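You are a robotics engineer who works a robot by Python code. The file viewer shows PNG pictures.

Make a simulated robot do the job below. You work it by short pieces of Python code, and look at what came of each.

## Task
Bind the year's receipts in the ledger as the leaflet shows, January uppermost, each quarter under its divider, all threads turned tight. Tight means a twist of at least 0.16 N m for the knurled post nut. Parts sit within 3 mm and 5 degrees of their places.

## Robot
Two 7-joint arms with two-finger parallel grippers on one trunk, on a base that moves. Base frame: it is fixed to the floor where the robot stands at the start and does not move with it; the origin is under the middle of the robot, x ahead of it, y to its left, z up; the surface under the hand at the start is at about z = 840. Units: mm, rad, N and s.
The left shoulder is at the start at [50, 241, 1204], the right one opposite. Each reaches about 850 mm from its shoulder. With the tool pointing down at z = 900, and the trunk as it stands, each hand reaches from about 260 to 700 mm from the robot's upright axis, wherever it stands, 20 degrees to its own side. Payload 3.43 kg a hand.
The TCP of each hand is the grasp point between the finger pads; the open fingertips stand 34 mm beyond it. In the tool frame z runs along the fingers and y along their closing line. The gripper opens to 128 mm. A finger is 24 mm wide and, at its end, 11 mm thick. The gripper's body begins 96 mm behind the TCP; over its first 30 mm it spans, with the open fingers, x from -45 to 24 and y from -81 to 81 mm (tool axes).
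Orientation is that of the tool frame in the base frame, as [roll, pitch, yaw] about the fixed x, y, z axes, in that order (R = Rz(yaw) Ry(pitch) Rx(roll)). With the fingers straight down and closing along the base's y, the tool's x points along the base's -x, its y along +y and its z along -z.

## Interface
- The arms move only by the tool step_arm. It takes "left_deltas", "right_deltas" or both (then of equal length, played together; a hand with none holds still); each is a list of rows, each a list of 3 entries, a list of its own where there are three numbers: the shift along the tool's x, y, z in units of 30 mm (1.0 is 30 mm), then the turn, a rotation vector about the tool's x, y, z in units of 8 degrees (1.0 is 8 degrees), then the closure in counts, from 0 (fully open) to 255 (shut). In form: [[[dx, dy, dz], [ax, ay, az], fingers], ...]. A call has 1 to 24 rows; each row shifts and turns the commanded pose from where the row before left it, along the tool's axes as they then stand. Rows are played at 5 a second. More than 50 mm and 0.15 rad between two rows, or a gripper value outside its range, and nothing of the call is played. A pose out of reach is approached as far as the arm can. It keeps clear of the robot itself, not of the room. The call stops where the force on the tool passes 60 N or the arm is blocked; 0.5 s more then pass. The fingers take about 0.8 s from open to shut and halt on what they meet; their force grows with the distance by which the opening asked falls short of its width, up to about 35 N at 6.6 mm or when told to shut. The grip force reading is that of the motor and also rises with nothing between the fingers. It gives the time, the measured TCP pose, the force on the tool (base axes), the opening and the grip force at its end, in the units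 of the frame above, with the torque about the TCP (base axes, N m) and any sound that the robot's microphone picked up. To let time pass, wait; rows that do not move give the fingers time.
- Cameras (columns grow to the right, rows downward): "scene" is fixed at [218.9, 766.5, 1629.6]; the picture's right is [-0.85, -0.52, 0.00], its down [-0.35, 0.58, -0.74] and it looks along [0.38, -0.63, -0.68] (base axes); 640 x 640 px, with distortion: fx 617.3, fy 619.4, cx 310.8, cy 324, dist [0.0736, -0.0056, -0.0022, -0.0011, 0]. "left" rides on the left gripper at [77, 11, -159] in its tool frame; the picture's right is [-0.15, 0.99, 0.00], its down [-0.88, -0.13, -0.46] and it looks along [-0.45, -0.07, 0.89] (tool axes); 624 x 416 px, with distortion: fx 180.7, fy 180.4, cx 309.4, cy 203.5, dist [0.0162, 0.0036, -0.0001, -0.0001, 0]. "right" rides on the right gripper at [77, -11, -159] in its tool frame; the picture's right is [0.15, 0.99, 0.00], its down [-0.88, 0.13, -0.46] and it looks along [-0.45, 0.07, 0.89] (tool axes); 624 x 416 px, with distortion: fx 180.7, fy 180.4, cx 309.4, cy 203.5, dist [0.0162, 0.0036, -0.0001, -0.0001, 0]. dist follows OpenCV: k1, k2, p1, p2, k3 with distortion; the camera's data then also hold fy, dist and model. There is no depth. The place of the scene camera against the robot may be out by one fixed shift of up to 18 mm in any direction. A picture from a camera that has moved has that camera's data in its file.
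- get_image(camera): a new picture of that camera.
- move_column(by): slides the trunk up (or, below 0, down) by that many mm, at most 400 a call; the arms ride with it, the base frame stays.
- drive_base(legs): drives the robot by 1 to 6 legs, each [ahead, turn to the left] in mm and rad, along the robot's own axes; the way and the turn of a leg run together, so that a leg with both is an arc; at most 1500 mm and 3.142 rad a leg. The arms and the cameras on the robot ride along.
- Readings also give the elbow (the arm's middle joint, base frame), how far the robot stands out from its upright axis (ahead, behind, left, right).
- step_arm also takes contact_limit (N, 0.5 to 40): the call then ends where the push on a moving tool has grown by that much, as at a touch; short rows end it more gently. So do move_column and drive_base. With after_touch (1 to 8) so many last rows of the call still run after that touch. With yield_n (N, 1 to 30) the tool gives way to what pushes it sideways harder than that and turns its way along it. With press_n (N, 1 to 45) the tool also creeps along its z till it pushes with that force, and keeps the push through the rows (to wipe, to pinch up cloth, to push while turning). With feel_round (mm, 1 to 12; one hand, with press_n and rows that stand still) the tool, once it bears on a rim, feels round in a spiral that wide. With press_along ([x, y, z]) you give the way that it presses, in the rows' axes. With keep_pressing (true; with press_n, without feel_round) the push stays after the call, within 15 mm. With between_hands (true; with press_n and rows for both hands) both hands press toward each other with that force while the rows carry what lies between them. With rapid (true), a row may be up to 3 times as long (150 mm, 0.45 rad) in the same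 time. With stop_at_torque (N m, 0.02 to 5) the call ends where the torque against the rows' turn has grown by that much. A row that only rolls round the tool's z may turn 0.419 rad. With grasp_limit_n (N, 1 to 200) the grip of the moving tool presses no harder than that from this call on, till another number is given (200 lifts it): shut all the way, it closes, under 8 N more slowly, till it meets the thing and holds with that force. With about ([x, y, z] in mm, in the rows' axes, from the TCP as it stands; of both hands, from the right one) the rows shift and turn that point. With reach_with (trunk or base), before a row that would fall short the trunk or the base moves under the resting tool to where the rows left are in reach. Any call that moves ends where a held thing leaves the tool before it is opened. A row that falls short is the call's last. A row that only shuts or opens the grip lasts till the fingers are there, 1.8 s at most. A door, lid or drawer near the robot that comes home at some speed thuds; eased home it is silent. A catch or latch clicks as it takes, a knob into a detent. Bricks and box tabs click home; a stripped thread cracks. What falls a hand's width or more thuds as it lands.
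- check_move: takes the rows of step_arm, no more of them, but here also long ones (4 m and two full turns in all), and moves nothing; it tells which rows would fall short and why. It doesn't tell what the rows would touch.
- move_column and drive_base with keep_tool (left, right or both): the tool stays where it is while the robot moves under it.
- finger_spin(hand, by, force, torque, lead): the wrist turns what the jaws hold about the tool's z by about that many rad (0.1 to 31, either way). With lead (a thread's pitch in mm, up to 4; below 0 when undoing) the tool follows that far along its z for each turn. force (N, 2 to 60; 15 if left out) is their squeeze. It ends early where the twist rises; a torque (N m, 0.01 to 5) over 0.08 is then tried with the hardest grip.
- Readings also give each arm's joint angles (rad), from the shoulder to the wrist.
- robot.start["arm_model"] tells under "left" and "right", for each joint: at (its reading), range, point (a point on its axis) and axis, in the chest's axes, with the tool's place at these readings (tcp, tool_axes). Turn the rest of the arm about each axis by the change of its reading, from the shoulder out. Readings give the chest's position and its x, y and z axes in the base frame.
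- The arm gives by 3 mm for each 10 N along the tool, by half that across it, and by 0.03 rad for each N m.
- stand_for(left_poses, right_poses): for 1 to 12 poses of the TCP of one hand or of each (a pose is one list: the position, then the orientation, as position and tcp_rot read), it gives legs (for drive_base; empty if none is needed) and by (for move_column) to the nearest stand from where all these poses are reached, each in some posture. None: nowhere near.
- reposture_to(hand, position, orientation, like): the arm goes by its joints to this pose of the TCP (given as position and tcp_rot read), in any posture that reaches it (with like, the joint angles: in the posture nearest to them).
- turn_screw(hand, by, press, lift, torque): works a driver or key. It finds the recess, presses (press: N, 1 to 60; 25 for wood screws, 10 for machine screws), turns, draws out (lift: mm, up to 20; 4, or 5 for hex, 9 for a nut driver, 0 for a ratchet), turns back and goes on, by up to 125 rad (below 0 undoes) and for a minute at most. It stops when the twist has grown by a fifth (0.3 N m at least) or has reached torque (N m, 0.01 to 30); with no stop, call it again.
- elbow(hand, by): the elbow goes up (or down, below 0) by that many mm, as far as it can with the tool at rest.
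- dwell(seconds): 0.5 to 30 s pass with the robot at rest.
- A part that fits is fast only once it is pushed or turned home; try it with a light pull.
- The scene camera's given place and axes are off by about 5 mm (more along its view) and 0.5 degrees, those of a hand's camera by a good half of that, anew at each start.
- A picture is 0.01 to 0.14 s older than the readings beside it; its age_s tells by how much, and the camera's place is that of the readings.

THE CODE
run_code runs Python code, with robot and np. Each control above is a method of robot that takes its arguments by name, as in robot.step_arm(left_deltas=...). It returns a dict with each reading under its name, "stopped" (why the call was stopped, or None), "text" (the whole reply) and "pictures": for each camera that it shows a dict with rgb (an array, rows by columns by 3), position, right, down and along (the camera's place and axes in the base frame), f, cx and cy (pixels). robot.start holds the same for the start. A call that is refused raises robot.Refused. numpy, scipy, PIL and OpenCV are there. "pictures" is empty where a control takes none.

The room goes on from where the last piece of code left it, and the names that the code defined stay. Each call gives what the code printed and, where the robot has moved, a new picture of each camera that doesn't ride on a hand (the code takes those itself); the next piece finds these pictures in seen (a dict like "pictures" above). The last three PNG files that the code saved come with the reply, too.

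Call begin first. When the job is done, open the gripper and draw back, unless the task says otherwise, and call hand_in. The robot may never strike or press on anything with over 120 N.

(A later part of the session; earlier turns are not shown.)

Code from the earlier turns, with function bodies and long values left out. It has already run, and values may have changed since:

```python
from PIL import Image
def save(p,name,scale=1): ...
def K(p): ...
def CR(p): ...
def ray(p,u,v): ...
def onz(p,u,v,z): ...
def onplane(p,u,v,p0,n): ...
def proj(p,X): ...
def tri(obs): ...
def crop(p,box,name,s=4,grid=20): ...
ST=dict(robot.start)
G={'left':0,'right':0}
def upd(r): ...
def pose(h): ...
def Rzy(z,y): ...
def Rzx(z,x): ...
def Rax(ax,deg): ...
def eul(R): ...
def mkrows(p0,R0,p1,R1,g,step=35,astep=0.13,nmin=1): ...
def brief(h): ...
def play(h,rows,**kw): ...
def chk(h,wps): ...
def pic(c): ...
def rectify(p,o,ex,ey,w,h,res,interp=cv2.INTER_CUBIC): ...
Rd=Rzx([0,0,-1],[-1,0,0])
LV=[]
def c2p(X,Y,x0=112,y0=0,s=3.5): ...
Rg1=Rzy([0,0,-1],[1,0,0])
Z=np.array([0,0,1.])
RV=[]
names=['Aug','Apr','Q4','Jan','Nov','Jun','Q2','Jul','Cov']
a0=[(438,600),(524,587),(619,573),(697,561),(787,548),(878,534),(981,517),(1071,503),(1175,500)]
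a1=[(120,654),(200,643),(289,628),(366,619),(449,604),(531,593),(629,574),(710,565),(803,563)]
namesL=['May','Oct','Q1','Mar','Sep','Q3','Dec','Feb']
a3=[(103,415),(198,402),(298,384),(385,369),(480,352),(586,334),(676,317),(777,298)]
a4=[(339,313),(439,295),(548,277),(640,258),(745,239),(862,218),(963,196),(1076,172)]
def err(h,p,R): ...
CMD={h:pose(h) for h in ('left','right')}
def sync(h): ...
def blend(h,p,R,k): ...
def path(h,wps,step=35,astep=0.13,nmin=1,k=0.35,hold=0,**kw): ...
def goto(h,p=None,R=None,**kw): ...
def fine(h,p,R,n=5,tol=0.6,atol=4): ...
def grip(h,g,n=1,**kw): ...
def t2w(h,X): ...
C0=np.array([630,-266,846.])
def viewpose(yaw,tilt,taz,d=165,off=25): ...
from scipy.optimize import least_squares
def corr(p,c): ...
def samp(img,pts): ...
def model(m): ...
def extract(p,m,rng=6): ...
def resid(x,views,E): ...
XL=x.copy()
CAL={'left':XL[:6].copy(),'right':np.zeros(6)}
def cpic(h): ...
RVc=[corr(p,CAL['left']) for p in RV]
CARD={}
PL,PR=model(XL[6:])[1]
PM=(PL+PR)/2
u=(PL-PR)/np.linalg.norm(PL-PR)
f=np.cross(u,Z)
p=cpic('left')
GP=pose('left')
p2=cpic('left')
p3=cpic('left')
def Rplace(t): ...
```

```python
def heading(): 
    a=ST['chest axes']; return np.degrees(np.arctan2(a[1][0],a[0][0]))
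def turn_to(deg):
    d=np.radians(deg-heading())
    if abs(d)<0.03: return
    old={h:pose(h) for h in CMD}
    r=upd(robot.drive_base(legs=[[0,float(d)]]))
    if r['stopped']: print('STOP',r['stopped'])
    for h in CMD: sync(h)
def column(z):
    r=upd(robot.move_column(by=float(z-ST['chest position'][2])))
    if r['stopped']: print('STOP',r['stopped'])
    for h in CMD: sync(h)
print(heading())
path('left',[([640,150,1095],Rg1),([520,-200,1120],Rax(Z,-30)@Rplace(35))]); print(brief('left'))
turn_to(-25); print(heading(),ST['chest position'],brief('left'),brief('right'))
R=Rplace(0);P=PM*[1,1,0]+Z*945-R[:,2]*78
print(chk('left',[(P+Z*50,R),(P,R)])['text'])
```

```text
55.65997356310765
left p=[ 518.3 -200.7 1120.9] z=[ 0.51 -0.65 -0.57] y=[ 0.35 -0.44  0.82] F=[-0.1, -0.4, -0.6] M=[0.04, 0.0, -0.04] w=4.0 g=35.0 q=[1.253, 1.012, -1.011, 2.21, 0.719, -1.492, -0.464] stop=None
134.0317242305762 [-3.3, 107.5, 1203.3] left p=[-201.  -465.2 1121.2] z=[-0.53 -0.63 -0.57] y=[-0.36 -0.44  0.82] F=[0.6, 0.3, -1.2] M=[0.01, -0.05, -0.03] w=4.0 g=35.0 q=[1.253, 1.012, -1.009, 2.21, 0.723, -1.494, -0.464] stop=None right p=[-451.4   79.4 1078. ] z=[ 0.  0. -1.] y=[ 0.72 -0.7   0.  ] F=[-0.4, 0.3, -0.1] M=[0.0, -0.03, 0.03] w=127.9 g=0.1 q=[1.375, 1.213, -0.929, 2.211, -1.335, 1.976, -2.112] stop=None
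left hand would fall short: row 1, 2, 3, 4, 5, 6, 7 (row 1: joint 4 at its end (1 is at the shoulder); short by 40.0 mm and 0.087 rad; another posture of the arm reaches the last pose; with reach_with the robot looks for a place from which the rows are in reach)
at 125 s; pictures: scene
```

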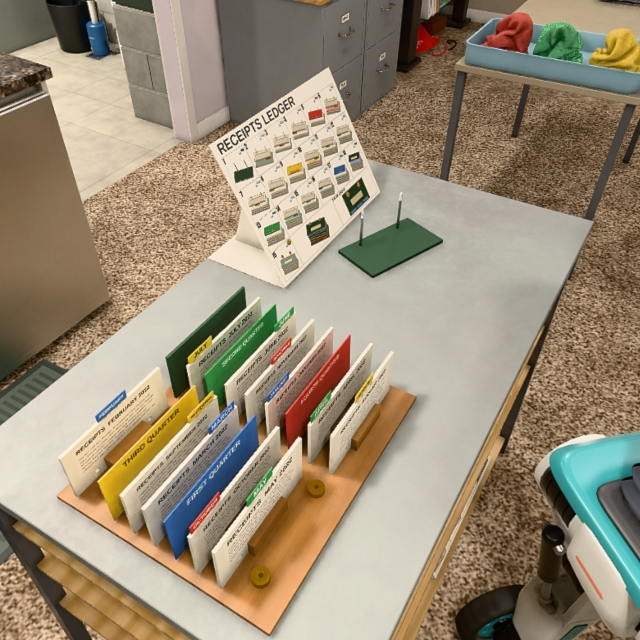

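```python
def heading(): 
    a=ST['chest axes']; return np.degrees(np.arctan2(a[0][1],a[0][0]))
print(heading(),ST['robot x, y, heading'])
turn_to(-25); print(heading(),ST['chest position'],brief('left'),brief('right'))
R=Rplace(0);P=PM*[1,1,0]+Z*945-R[:,2]*78
print(chk('left',[(P+Z*50,R),(P,R)])['text'])
```

```text
-134.0317242305762 [-1.2, 109.3, -2.34]
-23.729774511241637 [-3.3, 107.8, 1203.3] left p=[ 601.9  122.7 1120.6] z=[ 0.77 -0.28 -0.57] y=[ 0.54 -0.19  0.82] F=[-0.2, 0.1, -0.6] M=[0.02, 0.05, 0.0] w=4.0 g=35.0 q=[1.251, 1.016, -1.007, 2.211, 0.724, -1.489, -0.466] stop=None right p=[ 179.4 -302.  1078.1] z=[-0.  0. -1.] y=[0.4  0.91 0.  ] F=[0.1, 0.5, 0.4] M=[-0.01, 0.01, -0.01] w=127.9 g=0.0 q=[1.375, 1.211, -0.929, 2.21, -1.337, 1.976, -2.112] stop=None
every row is in reach
at 130 s; pictures: scene
```

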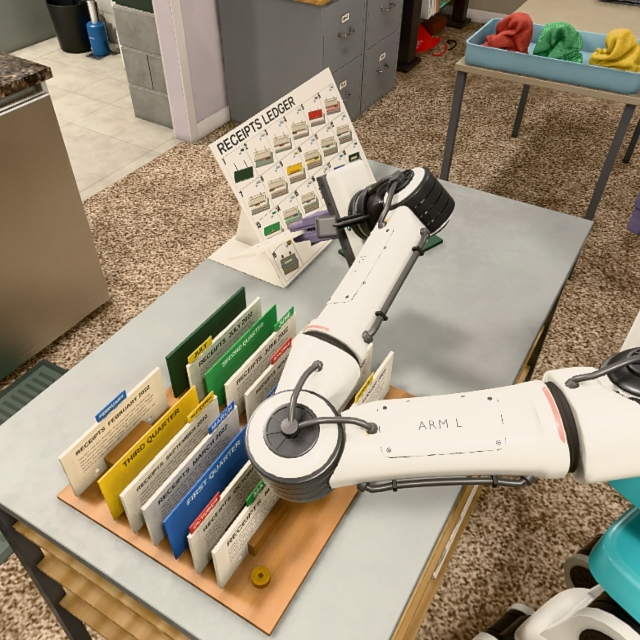

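```python
column(1150); print(ST['chest position'],brief('left'))
def viewpose2(yaw,tilt,taz,d=165,off=25):
    R=Rax([np.cos(np.radians(taz)),np.sin(np.radians(taz)),0],tilt)@Rax([0,0,1],yaw)@Rd
    return C0-d*R[:,2]-off*R[:,0],R
CVr=[]
for args,sh in [((0,45,-90,280,25),[0,0,0]),((0,45,-90,170,25),[0,0,0]),((40,45,-60,170,25),[0,0,0]),((90,45,-70,170,25),[0,0,0]),((90,45,-90,280,25),[0,-80,0]),((150,45,-80,170,25),[0,0,0]),((180,50,-90,200,0),[0,-100,0]),((180,60,-90,200,0),[40,-60,20])]:
    P,R=viewpose2(*args);P=P+sh
    t=chk('right',[(P,R)])['text']
    if t!='every row is in reach': print(args,P,t[:110]); continue
    goto('right',P,R,hold=1); CVr.append(pic('right')); print(args,P,ST['right_joint angles'])
def fitcam(views,m,c0):
    c=c0.copy()
    for it in range(4):
        E=[extract(corr(p,c),m,7 if it==0 else 4) for p in views]
        ok=[i for i in range(len(E)) if len(E[i])>5]
        s=least_squares(lambda c:resid(np.r_[c,m],[views[i] for i in ok],[E[i] for i in ok]),c,loss='soft_l1',f_scale=.5);c=s.x
    print(len(s.fun),np.std(s.fun),c,np.sqrt(np.diag(np.linalg.inv(s.jac.T@s.jac)))*np.std(s.fun));return c
CAL['right']=fitcam(CVr+LV,XL[6:],np.zeros(6))
fitcam(CVr,XL[6:],np.zeros(6));fitcam(LV,XL[6:],np.zeros(6))
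```

```text
[-2.8, 108.0, 1150.0] left p=[ 601.9  122.1 1066.8] z=[ 0.77 -0.28 -0.57] y=[ 0.54 -0.19  0.82] F=[0.2, 0.2, -0.8] M=[0.05, -0.01, 0.02] w=4.0 g=35.0 q=[1.25, 1.016, -1.007, 2.211, 0.723, -1.489, -0.464] stop=None
(0, 45, -90, 280, 25) [ 449.69 -266.   1061.67] [1.372, 0.845, -1.045, 1.955, -2.018, 1.332, -2.524]
(0, 45, -90, 170, 25) [ 527.47 -266.    983.89] [1.272, 0.661, -1.15, 1.681, -2.189, 1.145, -2.571]
(40, 45, -60, 170, 25) [ 538.8  -313.64  983.62] right hand would fall short: row 1, 2 (row 1: joint 7 at its end (1 is at the shoulder); short by 4.0 mm and 0
(90, 45, -70, 170, 25) [ 514.69 -282.97  972.25] right hand would fall short: row 2, 3 (row 2: joint 3, 7 at its end (1 is at the shoulder); short by 5.0 mm an
(90, 45, -90, 280, 25) [ 432.01 -321.   1043.99] right hand would fall short: row 3, 4 (row 3: joint 3, 7 at its end (1 is at the shoulder); short by 28.0 mm a
(150, 45, -80, 170, 25) [ 495.49 -273.4   952.67] right hand would fall short: row 4, 5, 6 (row 4: joint 3, 7 at its end (1 is at the shoulder); short by 6.0 mm
(180, 50, -90, 200, 0) [ 476.79 -366.    974.56] [0.742, 0.682, -0.428, 1.747, -2.267, 1.244, 0.098]
(180, 60, -90, 200, 0) [ 496.79 -326.    966.  ] [0.616, 0.613, -0.436, 1.829, -2.44, 1.038, 0.173]
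460 0.5597480362734306 [ 1.16 -0.85  4.93 -3.51  4.68  7.14] [0.32 0.34 0.21 1.15 0.9  0.77]
253 0.524816017326062 [ 0.34 -1.12  4.73 -3.64  6.92  8.11] [0.8  0.73 0.5  1.95 2.01 1.3 ]
215 0.5709989297331994 [  1.89  -2.67   3.72 -12.36   2.41   6.12] [0.37 0.56 0.34 2.33 1.19 0.93]
at 141 s; pictures: scene
```

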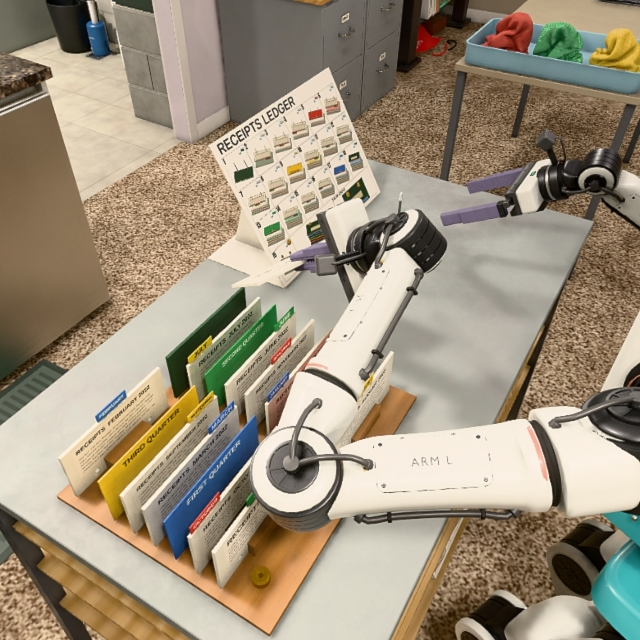

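```python
Robs=Rax(Z,3)@Rax([0,1,0],-55)@Rd
print(Robs[:,2],chk('right',[([480,-420,1060],Robs),([675,-350,1015],Robs)])['text'])
goto('right',[480,-420,1060],Robs);print(brief('right'))
R=Rplace(0);P=PM*[1,1,0]+Z*952-R[:,2]*78
path('left',[([590,-150,1030],Rplace(15)),(P+Z*30,R),(P,R)]);print(brief('left'),ST['left_elbow'])
goto('right',[675,-350,1015],Robs);print(brief('right'))
print(fine('left',P,R))
pr=cpic('right');pl=cpic('left')
save(pr,'a.png',2.3);save(pl,'b.png',2.3)
```

```text
[ 0.82  0.04 -0.57] every row is in reach
right p=[ 479.4 -419.1 1061.4] z=[ 0.82  0.05 -0.57] y=[-0.06  1.    0.01] F=[-1.1, 0.5, 0.2] M=[0.03, 0.0, -0.02] w=127.9 g=0.1 q=[0.874, 0.23, 0.199, 1.583, -2.532, 1.67, 2.697] stop=None
left p=[ 596.  -247.6  955.3] z=[ 0.93 -0.37 -0.  ] y=[0. 0. 1.] F=[-0.3, -0.7, -0.9] M=[0.0, 0.0, 0.02] w=4.0 g=35.1 q=[1.121, -0.171, -1.553, 0.956, -0.485, -1.208, 0.192] stop=None [359.4, 133.5, 1016.8]
right p=[ 671.5 -347.7 1014.2] z=[ 0.82  0.04 -0.58] y=[-0.05  1.   -0.  ] F=[0.5, 0.0, 0.2] M=[-0.05, -0.01, 0.01] w=127.9 g=0.1 q=[1.183, 0.01, -0.072, 0.785, -2.683, 1.086, 2.702] stop=None
(array([-0.1 , -0.79,  0.8 ]), array([ 6.08, -3.67, -1.23]))
at 155 s; pictures: scene, a.png, b.png
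```

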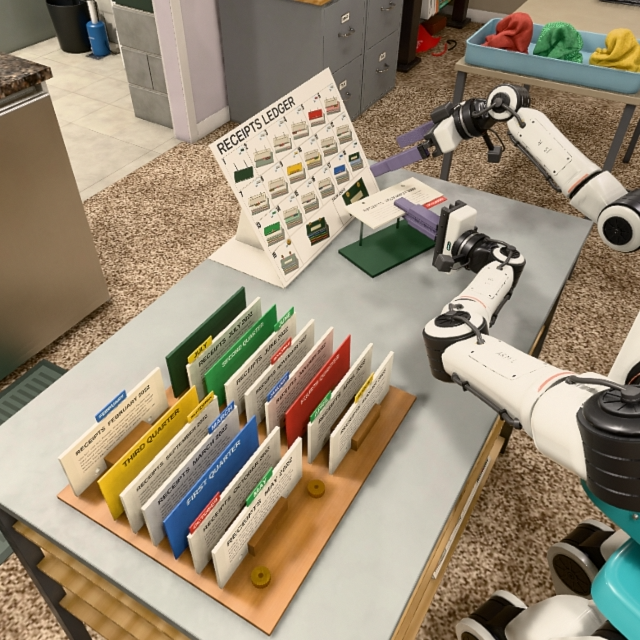

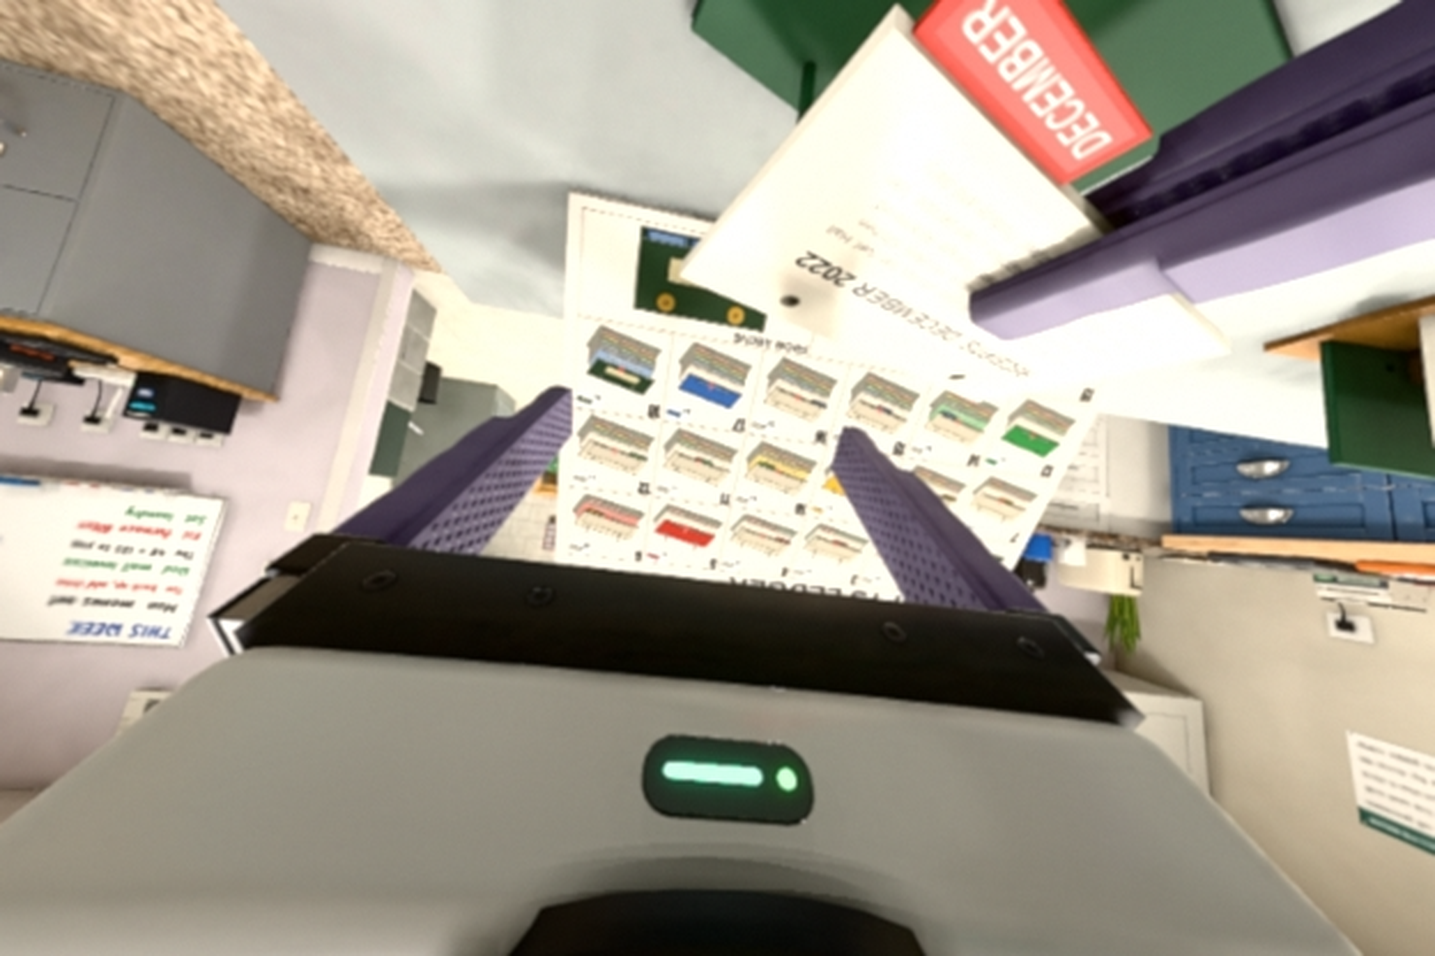

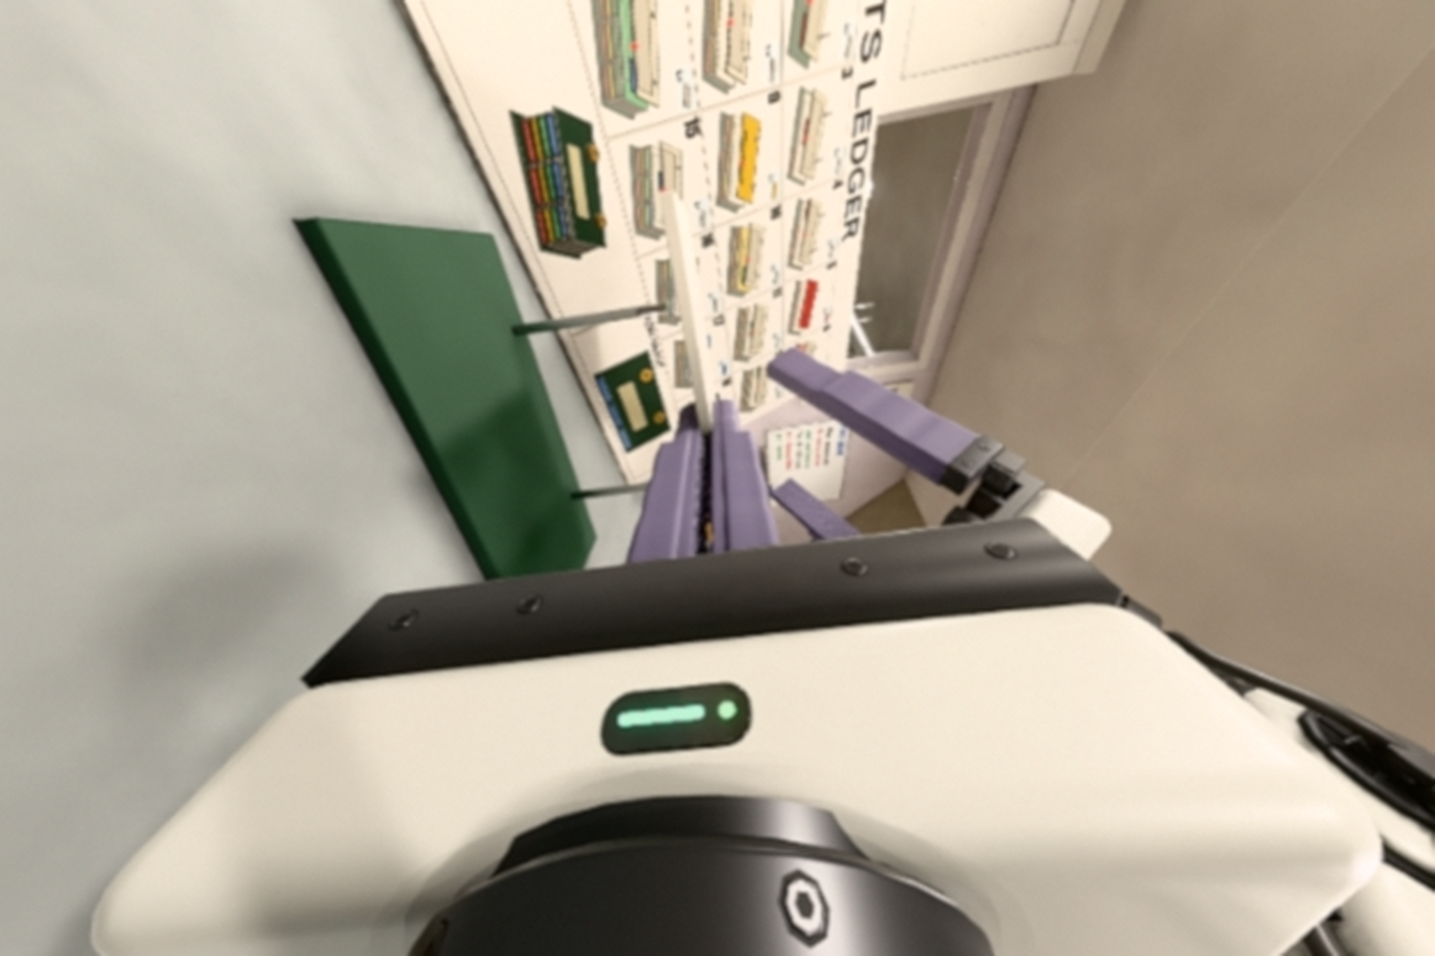

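```python
from PIL import ImageDraw
def cardview(p,h='left',th=2.5,name='a.png',res=0.15,marks=()):
    pp,RR=pose(h);o=pp+RR[:,1]*th+RR[:,0]*110+RR[:,2]*105
    im=Image.fromarray(rectify(p,o,-RR[:,0],-RR[:,2],220,130,res));d=ImageDraw.Draw(im)
    for xx in range(-100,101,20): X=(110-xx)/res;d.line([(X,0),(X,10)],fill='magenta');d.text((X+2,10),str(xx),fill='magenta')
    for zz in range(-20,101,20): Y=(105-zz)/res;d.line([(0,Y),(10,Y)],fill='magenta');d.text((12,Y-5),str(zz),fill='magenta')
    for Pm in marks:
        t=((pp+RR[:,1]*th-Pm)@RR[:,1])/RR[2,1];l=(Pm+Z*t-pp)@RR;X=(110-l[0])/res;Y=(105-l[2])/res
        d.ellipse([X-3/res,Y-3/res,X+3/res,Y+3/res],outline='red');print('post in tool',l)
    im.save(name)
cardview(pr,marks=(PL,PR))
crop(pl,(200,60,340,230),'b.png',7,10)
print(proj(pl,[PL,PL+Z*88,PR]))
```

```text
post in tool [53.11  2.5  78.26]
post in tool [-54.88   2.5   78.12]
[[221.64 144.37]
 [289.62 133.48]
 [247.93 216.06]]
at 155 s; pictures: a.png, b.png
```

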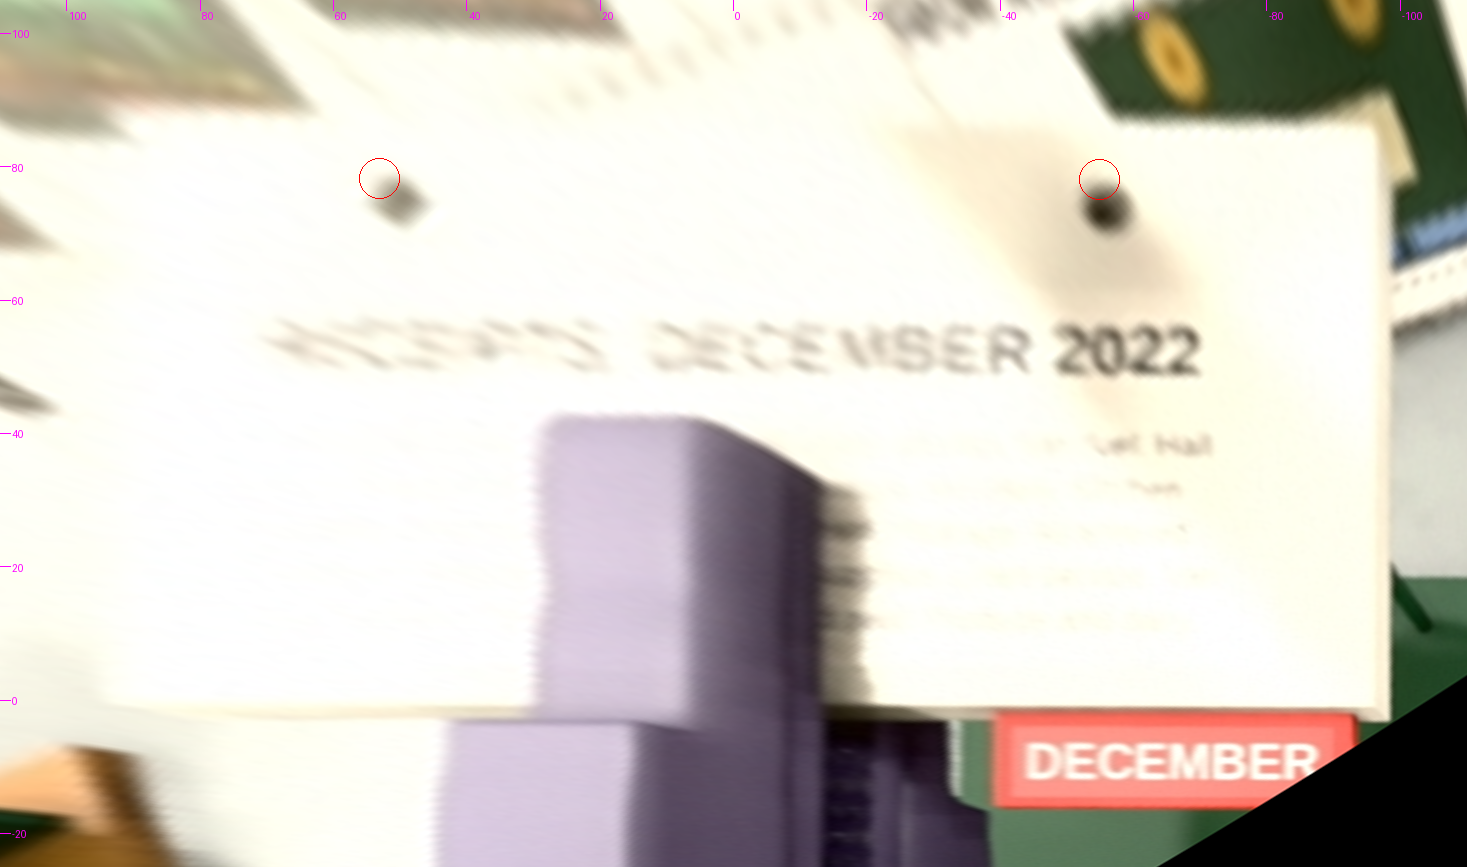

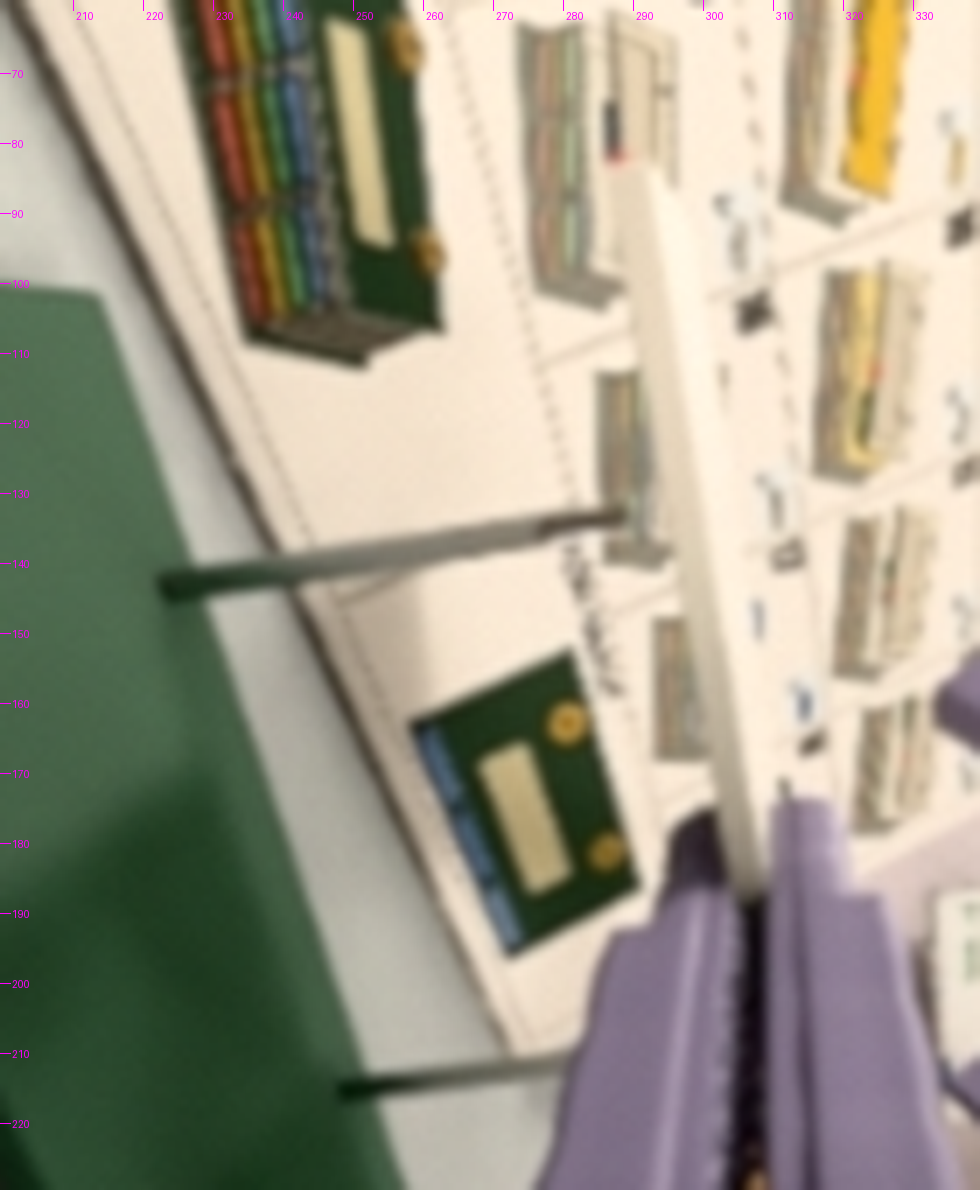

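```python
HP=pose('left');prH=pr
goto('left',P-f*45,R,hold=1)
pr2=cpic('right');pl2=cpic('left')
def mark(p,box,name,pts,s=8):
    crop(p,box,name,s,10);im=Image.open(name);d=ImageDraw.Draw(im)
    for a,b in proj(p,pts):
        X=(a-box[0]+.5)*s;Y=(b-box[1]+.5)*s;d.line([(X-6,Y),(X+6,Y)],fill='red');d.line([(X,Y-6),(X,Y+6)],fill='red')
    im.save(name)
pts=[Q+Z*h for Q in (PL,PR) for h in (0,22,44,66,88)]
print(proj(pr2,pts))
mark(pr2,(290,0,450,180),'a.png',pts,7)
mark(pl2,(200,110,320,230),'b.png',pts,8)
```

```text
[[417.99  81.65]
 [417.19  97.97]
 [416.42 114.64]
 [415.66 131.68]
 [414.93 149.15]
 [351.74  26.57]
 [349.65  47.17]
 [347.53  68.24]
 [345.37  89.85]
 [343.16 112.08]]
at 156 s; pictures: scene, a.png, b.png
```

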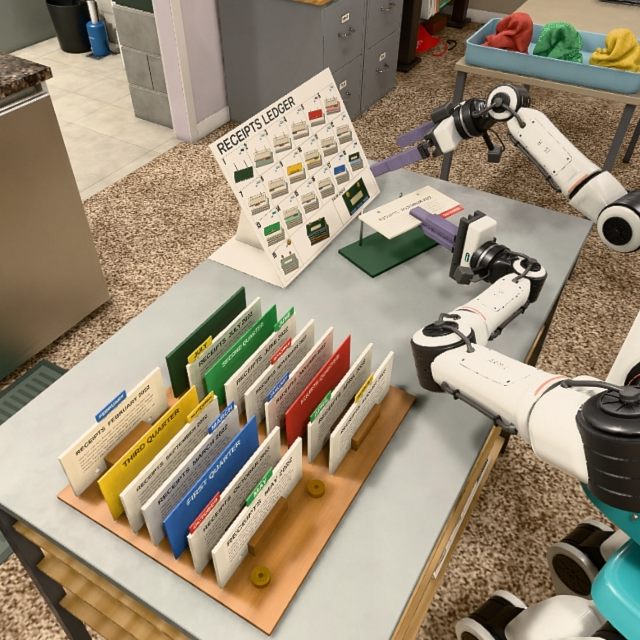

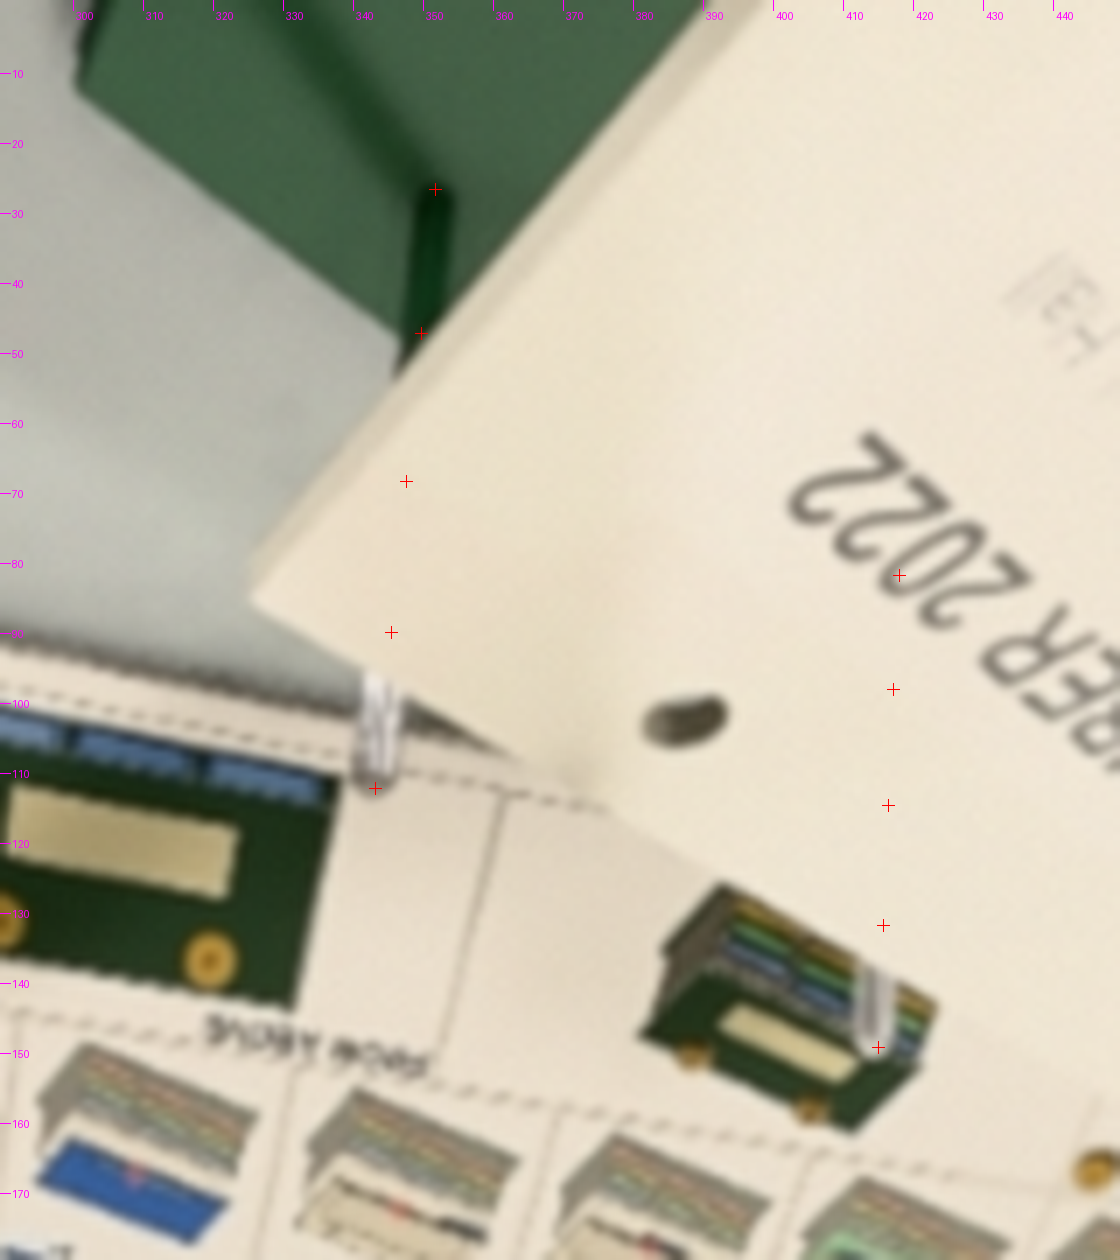

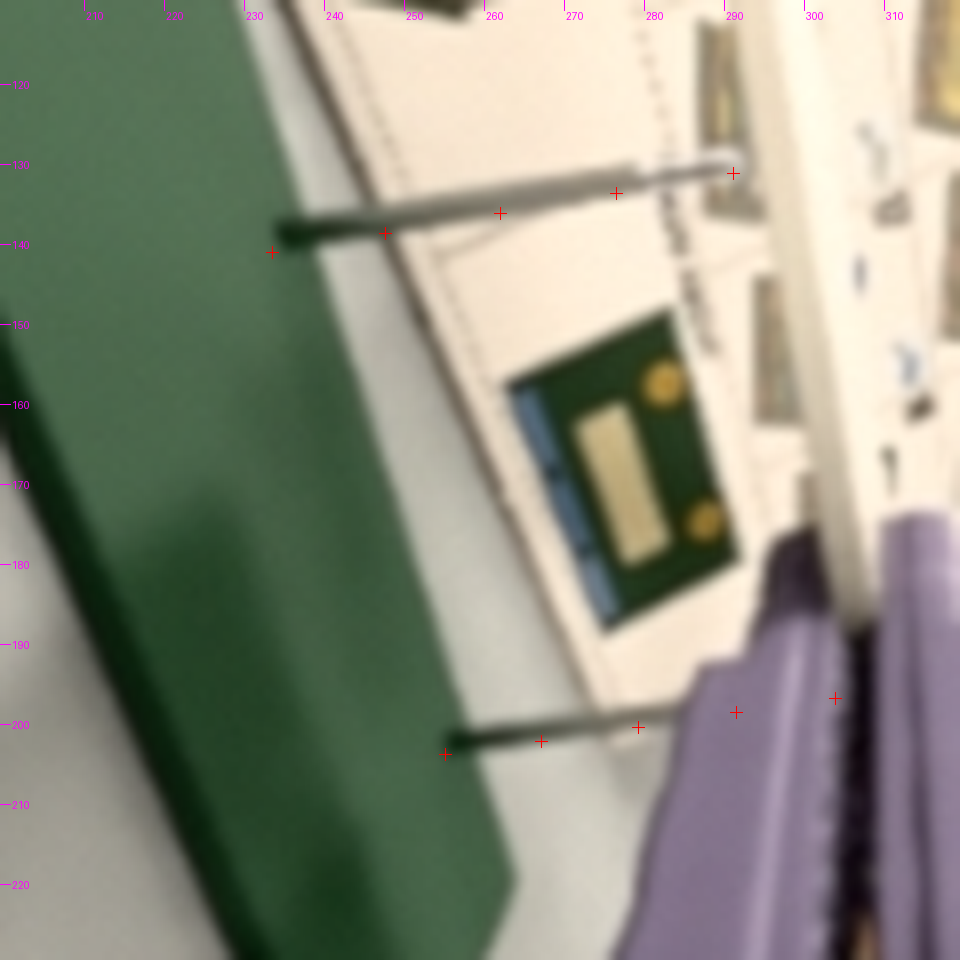

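```python
def blob(p,uv,r=9,ch=None):
    g=p['rgb'].astype(float).sum(2)/3 if ch is None else p['rgb'][...,ch].astype(float)
    uv=np.array(uv,float)
    for it in range(3):
        x0,y0=int(round(uv[0])),int(round(uv[1]));ys,xs=np.mgrid[y0-r:y0+r+1,x0-r:x0+r+1]
        sub=g[ys,xs];bg=np.median(sub);d=np.abs(bg-sub);w=np.clip(d-d.max()*.25,0,d.max()*.35)
        uv=np.array([(w*xs).sum(),(w*ys).sum()])/w.sum()
    return uv,d.max()
def fu(X): X=np.array(X)-PM; return np.array([X@f,X@u,X[2]+PM[2]])
tipR=onz(pr2,343.3,110.6,932.5);tipL=onz(pr2,414.4,148.3,932.5);print('tips',fu(tipL),fu(tipR))
P=PM*[1,1,0]+Z*940-f*76
goto('left',P+Z*4,R);print(fine('left',P,R))
pr=cpic('right');pl=cpic('left')
def holes(pr,hx=0,hz=76,th=2.5):
    o=t2w('left',[0,th,0]);n=pose('left')[1][:,1];out=[]
    for s in (54,-54):
        uv,d=blob(pr,proj(pr,t2w('left',[hx+s,th,hz]))[0],8 if s<0 else 6);out.append(uv)
    H=np.array([onplane(pr,*uv,o,n) for uv in out]);sc=108/np.linalg.norm(H[0]-H[1]);c=pr['position']
    return out,H,c+(H-c)*sc
o,H,H2=holes(pr);print(o);print([fu(a) for a in H],[fu(a) for a in H2])
mark(pr,(310,90,450,180),'a.png',[tipL,tipR,H[0],H[1]],8)
```

```text
tips [  0.86  54.29 932.5 ] [  0.02 -53.98 932.5 ]
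(array([-0.64, -0.92,  1.5 ]), array([-3.41, -3.17,  4.76]))
[array([413.62, 155.18]), array([342.24, 119.37])]
[array([  1.28,  53.99, 940.78]), array([  0.4 , -53.94, 940.57])] [array([  1.36,  54.12, 940.72]), array([  0.48, -53.88, 940.5 ])]
at 160 s; pictures: scene, a.png
```

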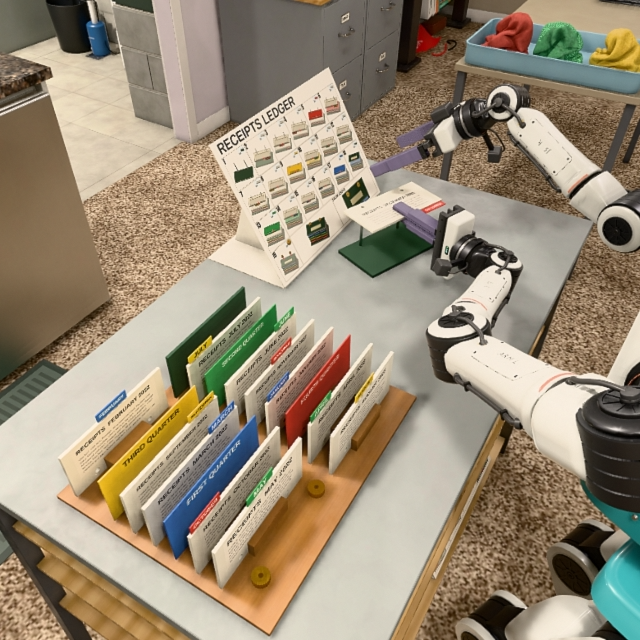

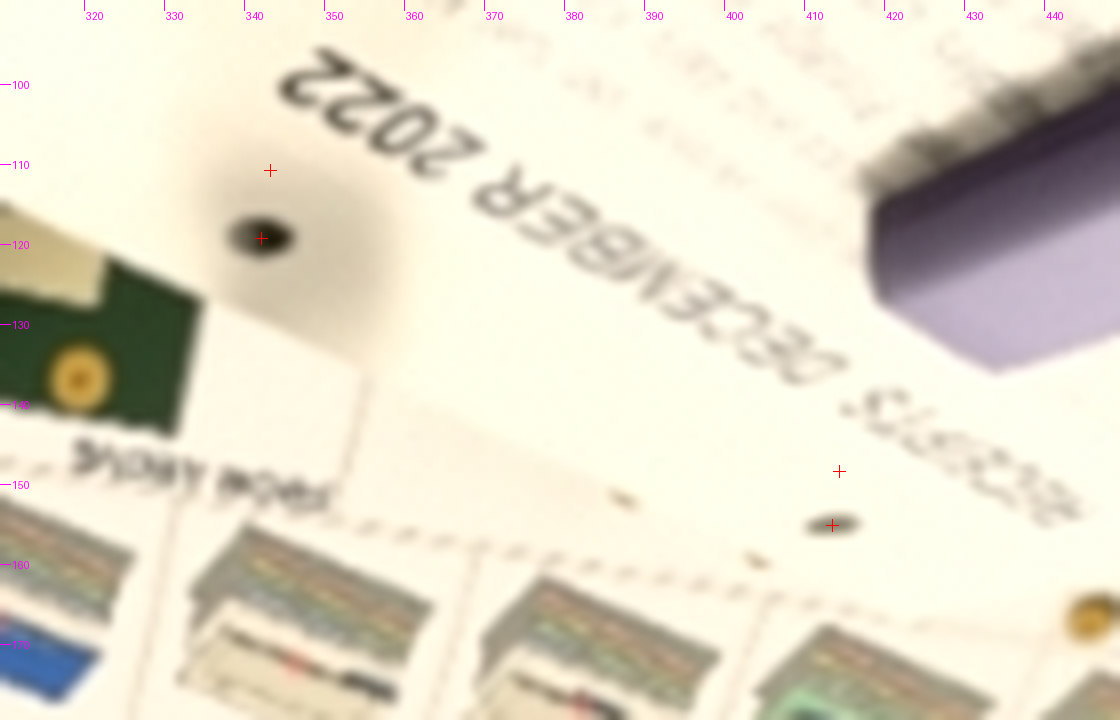

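```python
def rel(h,d,**kw): return goto(h,CMD[h][0]+np.array(d,float),None,**kw)
def st(h='left'):
    p,R=pose(h);return f"tcp fu={fu(p)} hole={fu(p+R[:,2]*76)} F={ST[h+'_wrist_force']} M={ST[h+'_moment']} w={ST[h+'_width']} stop={ST['stopped']}"
print(st())
rel('left',-Z*16,step=1.5,contact_limit=2.5,k=0,hold=2);print(st())
pr=cpic('right');pl=cpic('left')
crop(pr,(290,40,450,180),'a.png',7,10);crop(pl,(200,60,340,230),'b.png',6,10)
```

```text
tcp fu=[-75.74   1.09 938.5 ] hole=[  0.26   0.73 938.18] F=[0.2, 0.6, -1.4] M=[0.03, -0.01, 0.03] w=4.0 stop=None
STOP stopped in row 6 (left hand): the force on the tool changed by as much as was asked; the commanded pose now lies on the row's line, as far along as the tool got
tcp fu=[-77.11  -0.09 934.2 ] hole=[ -1.11  -0.45 933.88] F=[0.8, 0.5, -1.0] M=[0.0, 0.04, 0.03] w=4.0 stop=stopped in row 6 (left hand): the force on the tool changed by as much as was asked; the commanded pose now lies on the row's line, as far along as the tool got
at 162 s; pictures: scene, a.png, b.png
```

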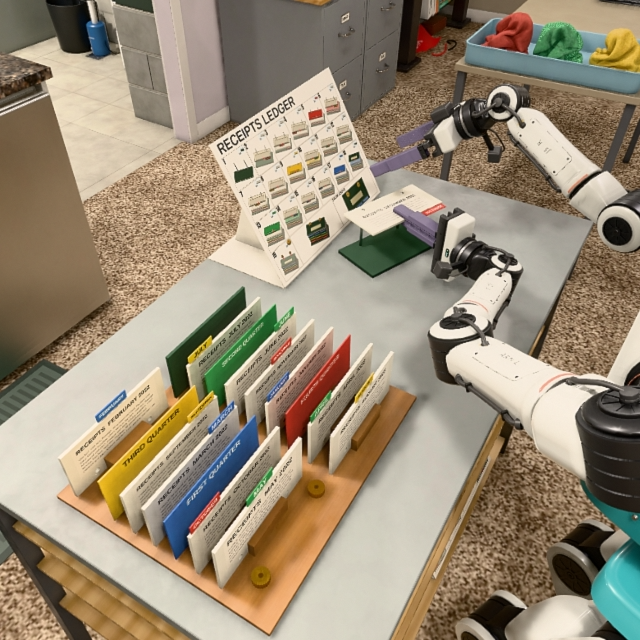

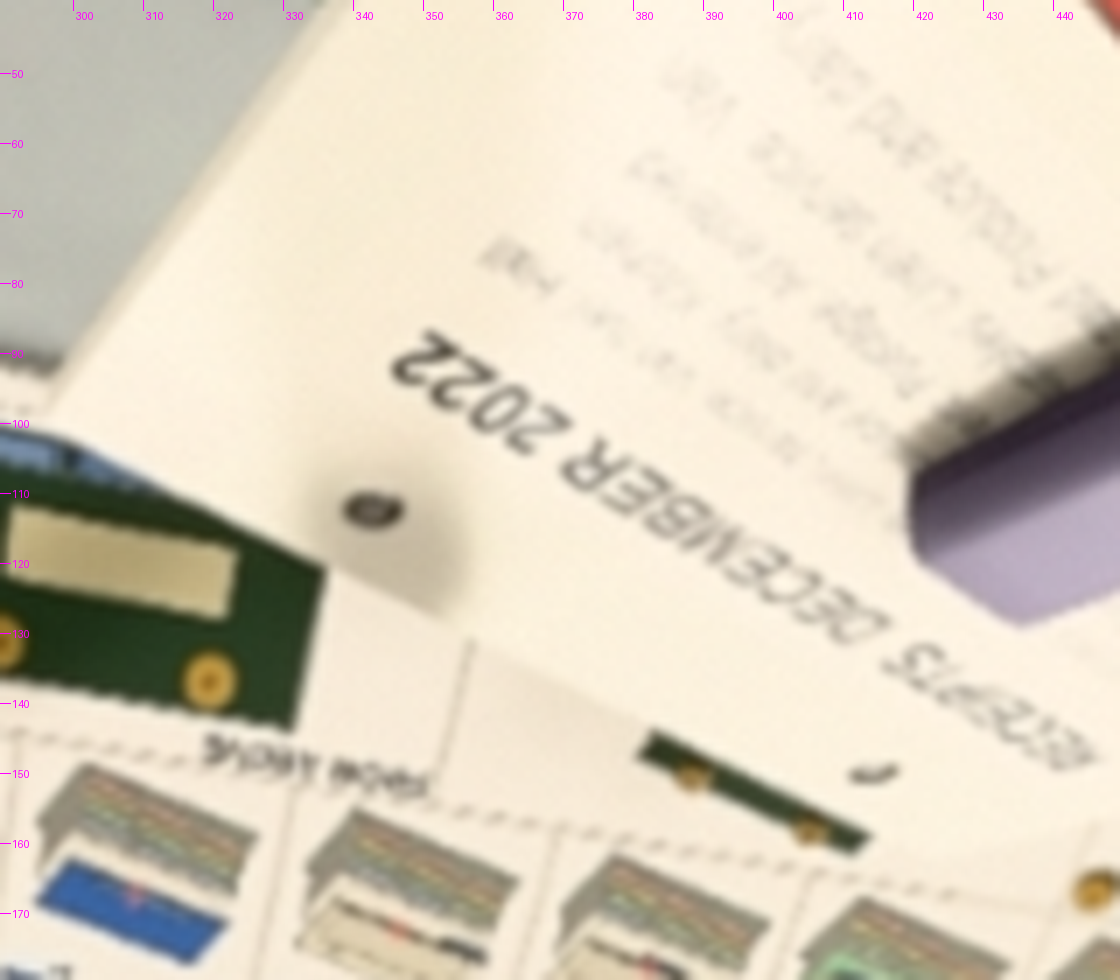

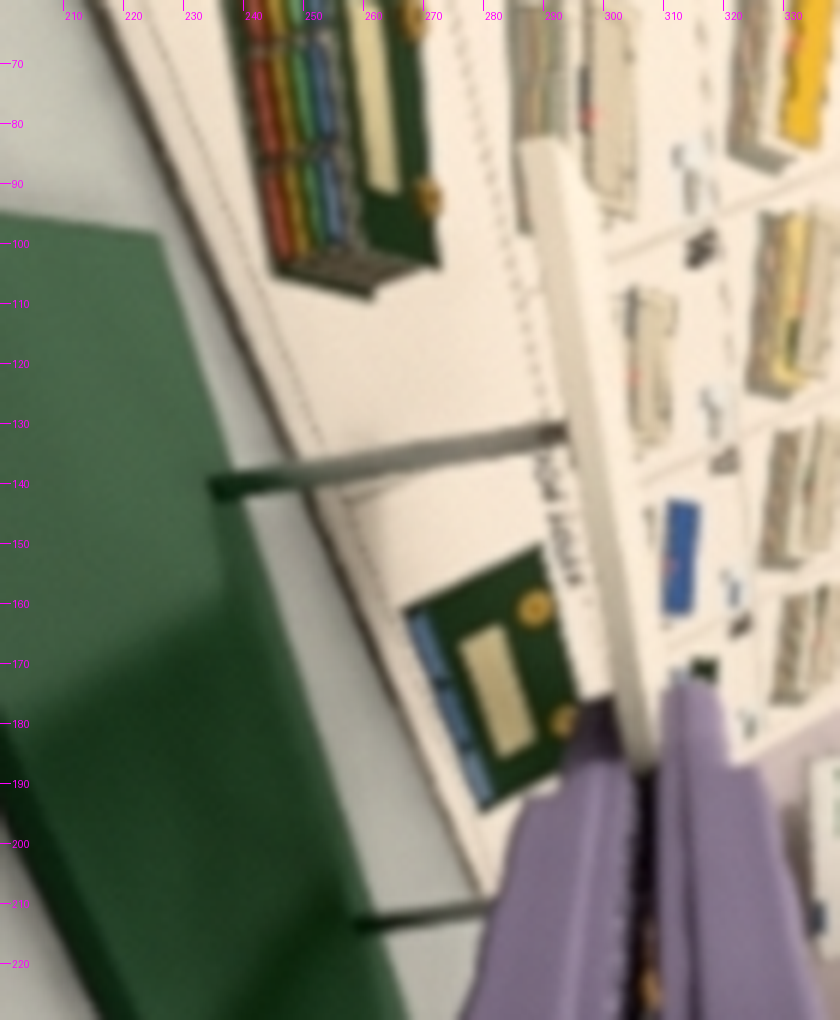

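```python
def col(by,**kw):
    old={h:pose(h)[0] for h in CMD}
    r=upd(robot.move_column(by=float(by),**kw))
    if r['stopped']: print('STOP',r['stopped'])
    for h in CMD: CMD[h]=(CMD[h][0]+Z*(pose(h)[0]-old[h])[2],CMD[h][1])
    return r
rel('left',f*0.9+u*0.6+Z*0.5,k=0,hold=2);print(st())
pr=cpic('right');o,H,H2=holes(pr);print([fu(a) for a in H])
r=col(-12,contact_limit=2.5);print(st(),ST['chest position'],ST['t'])
pr=cpic('right');pl=cpic('left')
crop(pr,(290,40,450,180),'a.png',7,10)
```

```text
tcp fu=[-74.62   0.14 934.  ] hole=[  1.38  -0.23 933.68] F=[0.2, 0.3, -0.7] M=[-0.01, 0.05, 0.04] w=4.0 stop=None
[array([ 13.74,  64.59, 936.26]), array([  1.13, -53.92, 936.07])]
tcp fu=[-76.26  -1.15 921.9 ] hole=[ -0.26  -1.52 921.58] F=[-0.4, 0.1, -1.0] M=[-0.01, 0.05, 0.0] w=4.0 stop=None [-4.2, 107.2, 1139.7] 164.6
at 165 s; pictures: scene, a.png
```

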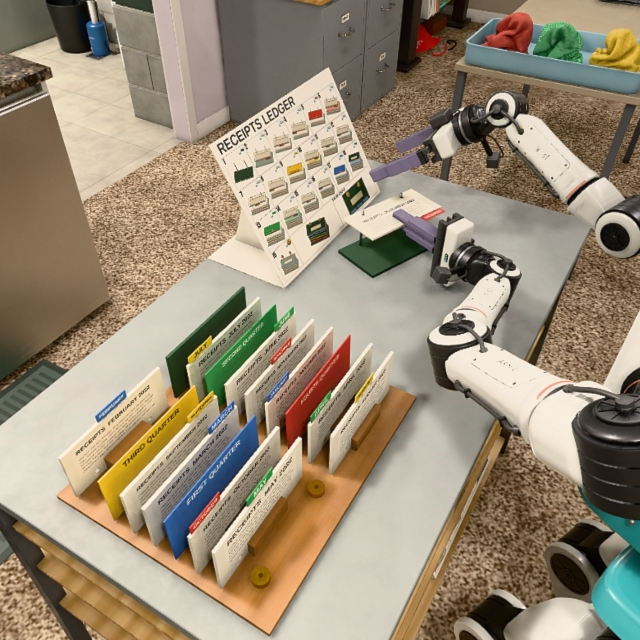

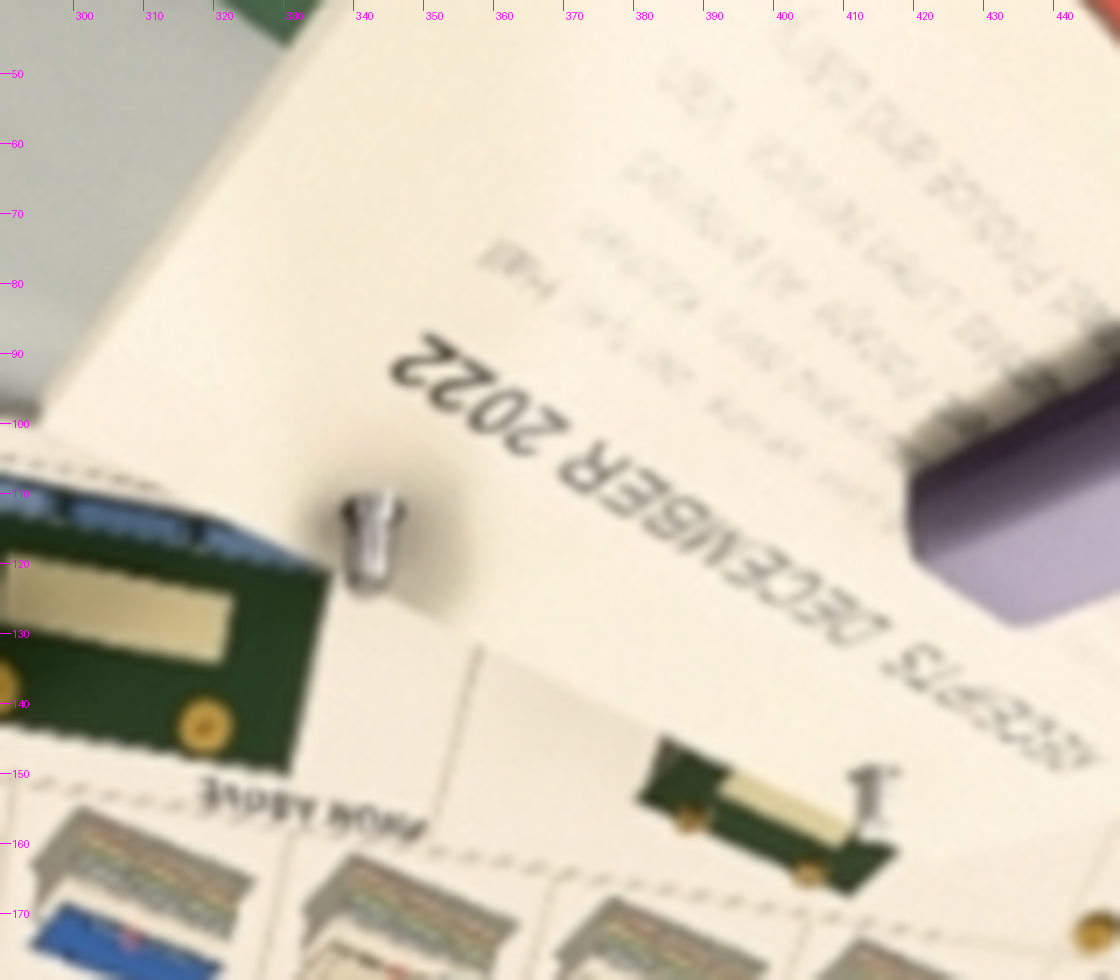

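```python
pp,RR=pose('left')
for uv in [(132.6,295.6),(487,261)]: print((onplane(pl,*uv,pp+RR[:,0]*24,RR[:,0])-pp)@RR)
def FU(a,b,z): return PM*[1,1,0]+f*a+u*b+Z*z
G['left']=219
path('left',[(FU(-75,-0.5,927),Rplace(5))],nmin=4);print(st())
path('left',[(FU(-70,0,925),Rplace(25))],astep=.05,contact_limit=6);print(st(),ST['left_elbow'])
pr=cpic('right');pl=cpic('left')
crop(pr,(250,0,560,200),'a.png',4,20);crop(pl,(160,40,400,250),'b.png',4,20)
```

```text
[  24.    -64.67 -113.64]
[  24.     62.54 -115.71]
tcp fu=[-74.49  -2.93 925.6 ] hole=[  1.22  -2.62 918.98] F=[-1.1, 0.2, -0.8] M=[0.04, 0.06, 0.02] w=18.0 stop=None
tcp fu=[-69.17   0.77 924.2 ] hole=[ -0.1    1.27 892.5 ] F=[-1.0, 0.0, -0.2] M=[0.01, 0.01, 0.0] w=18.0 stop=None [361.4, 123.0, 1029.0]
at 168 s; pictures: scene, a.png, b.png
```

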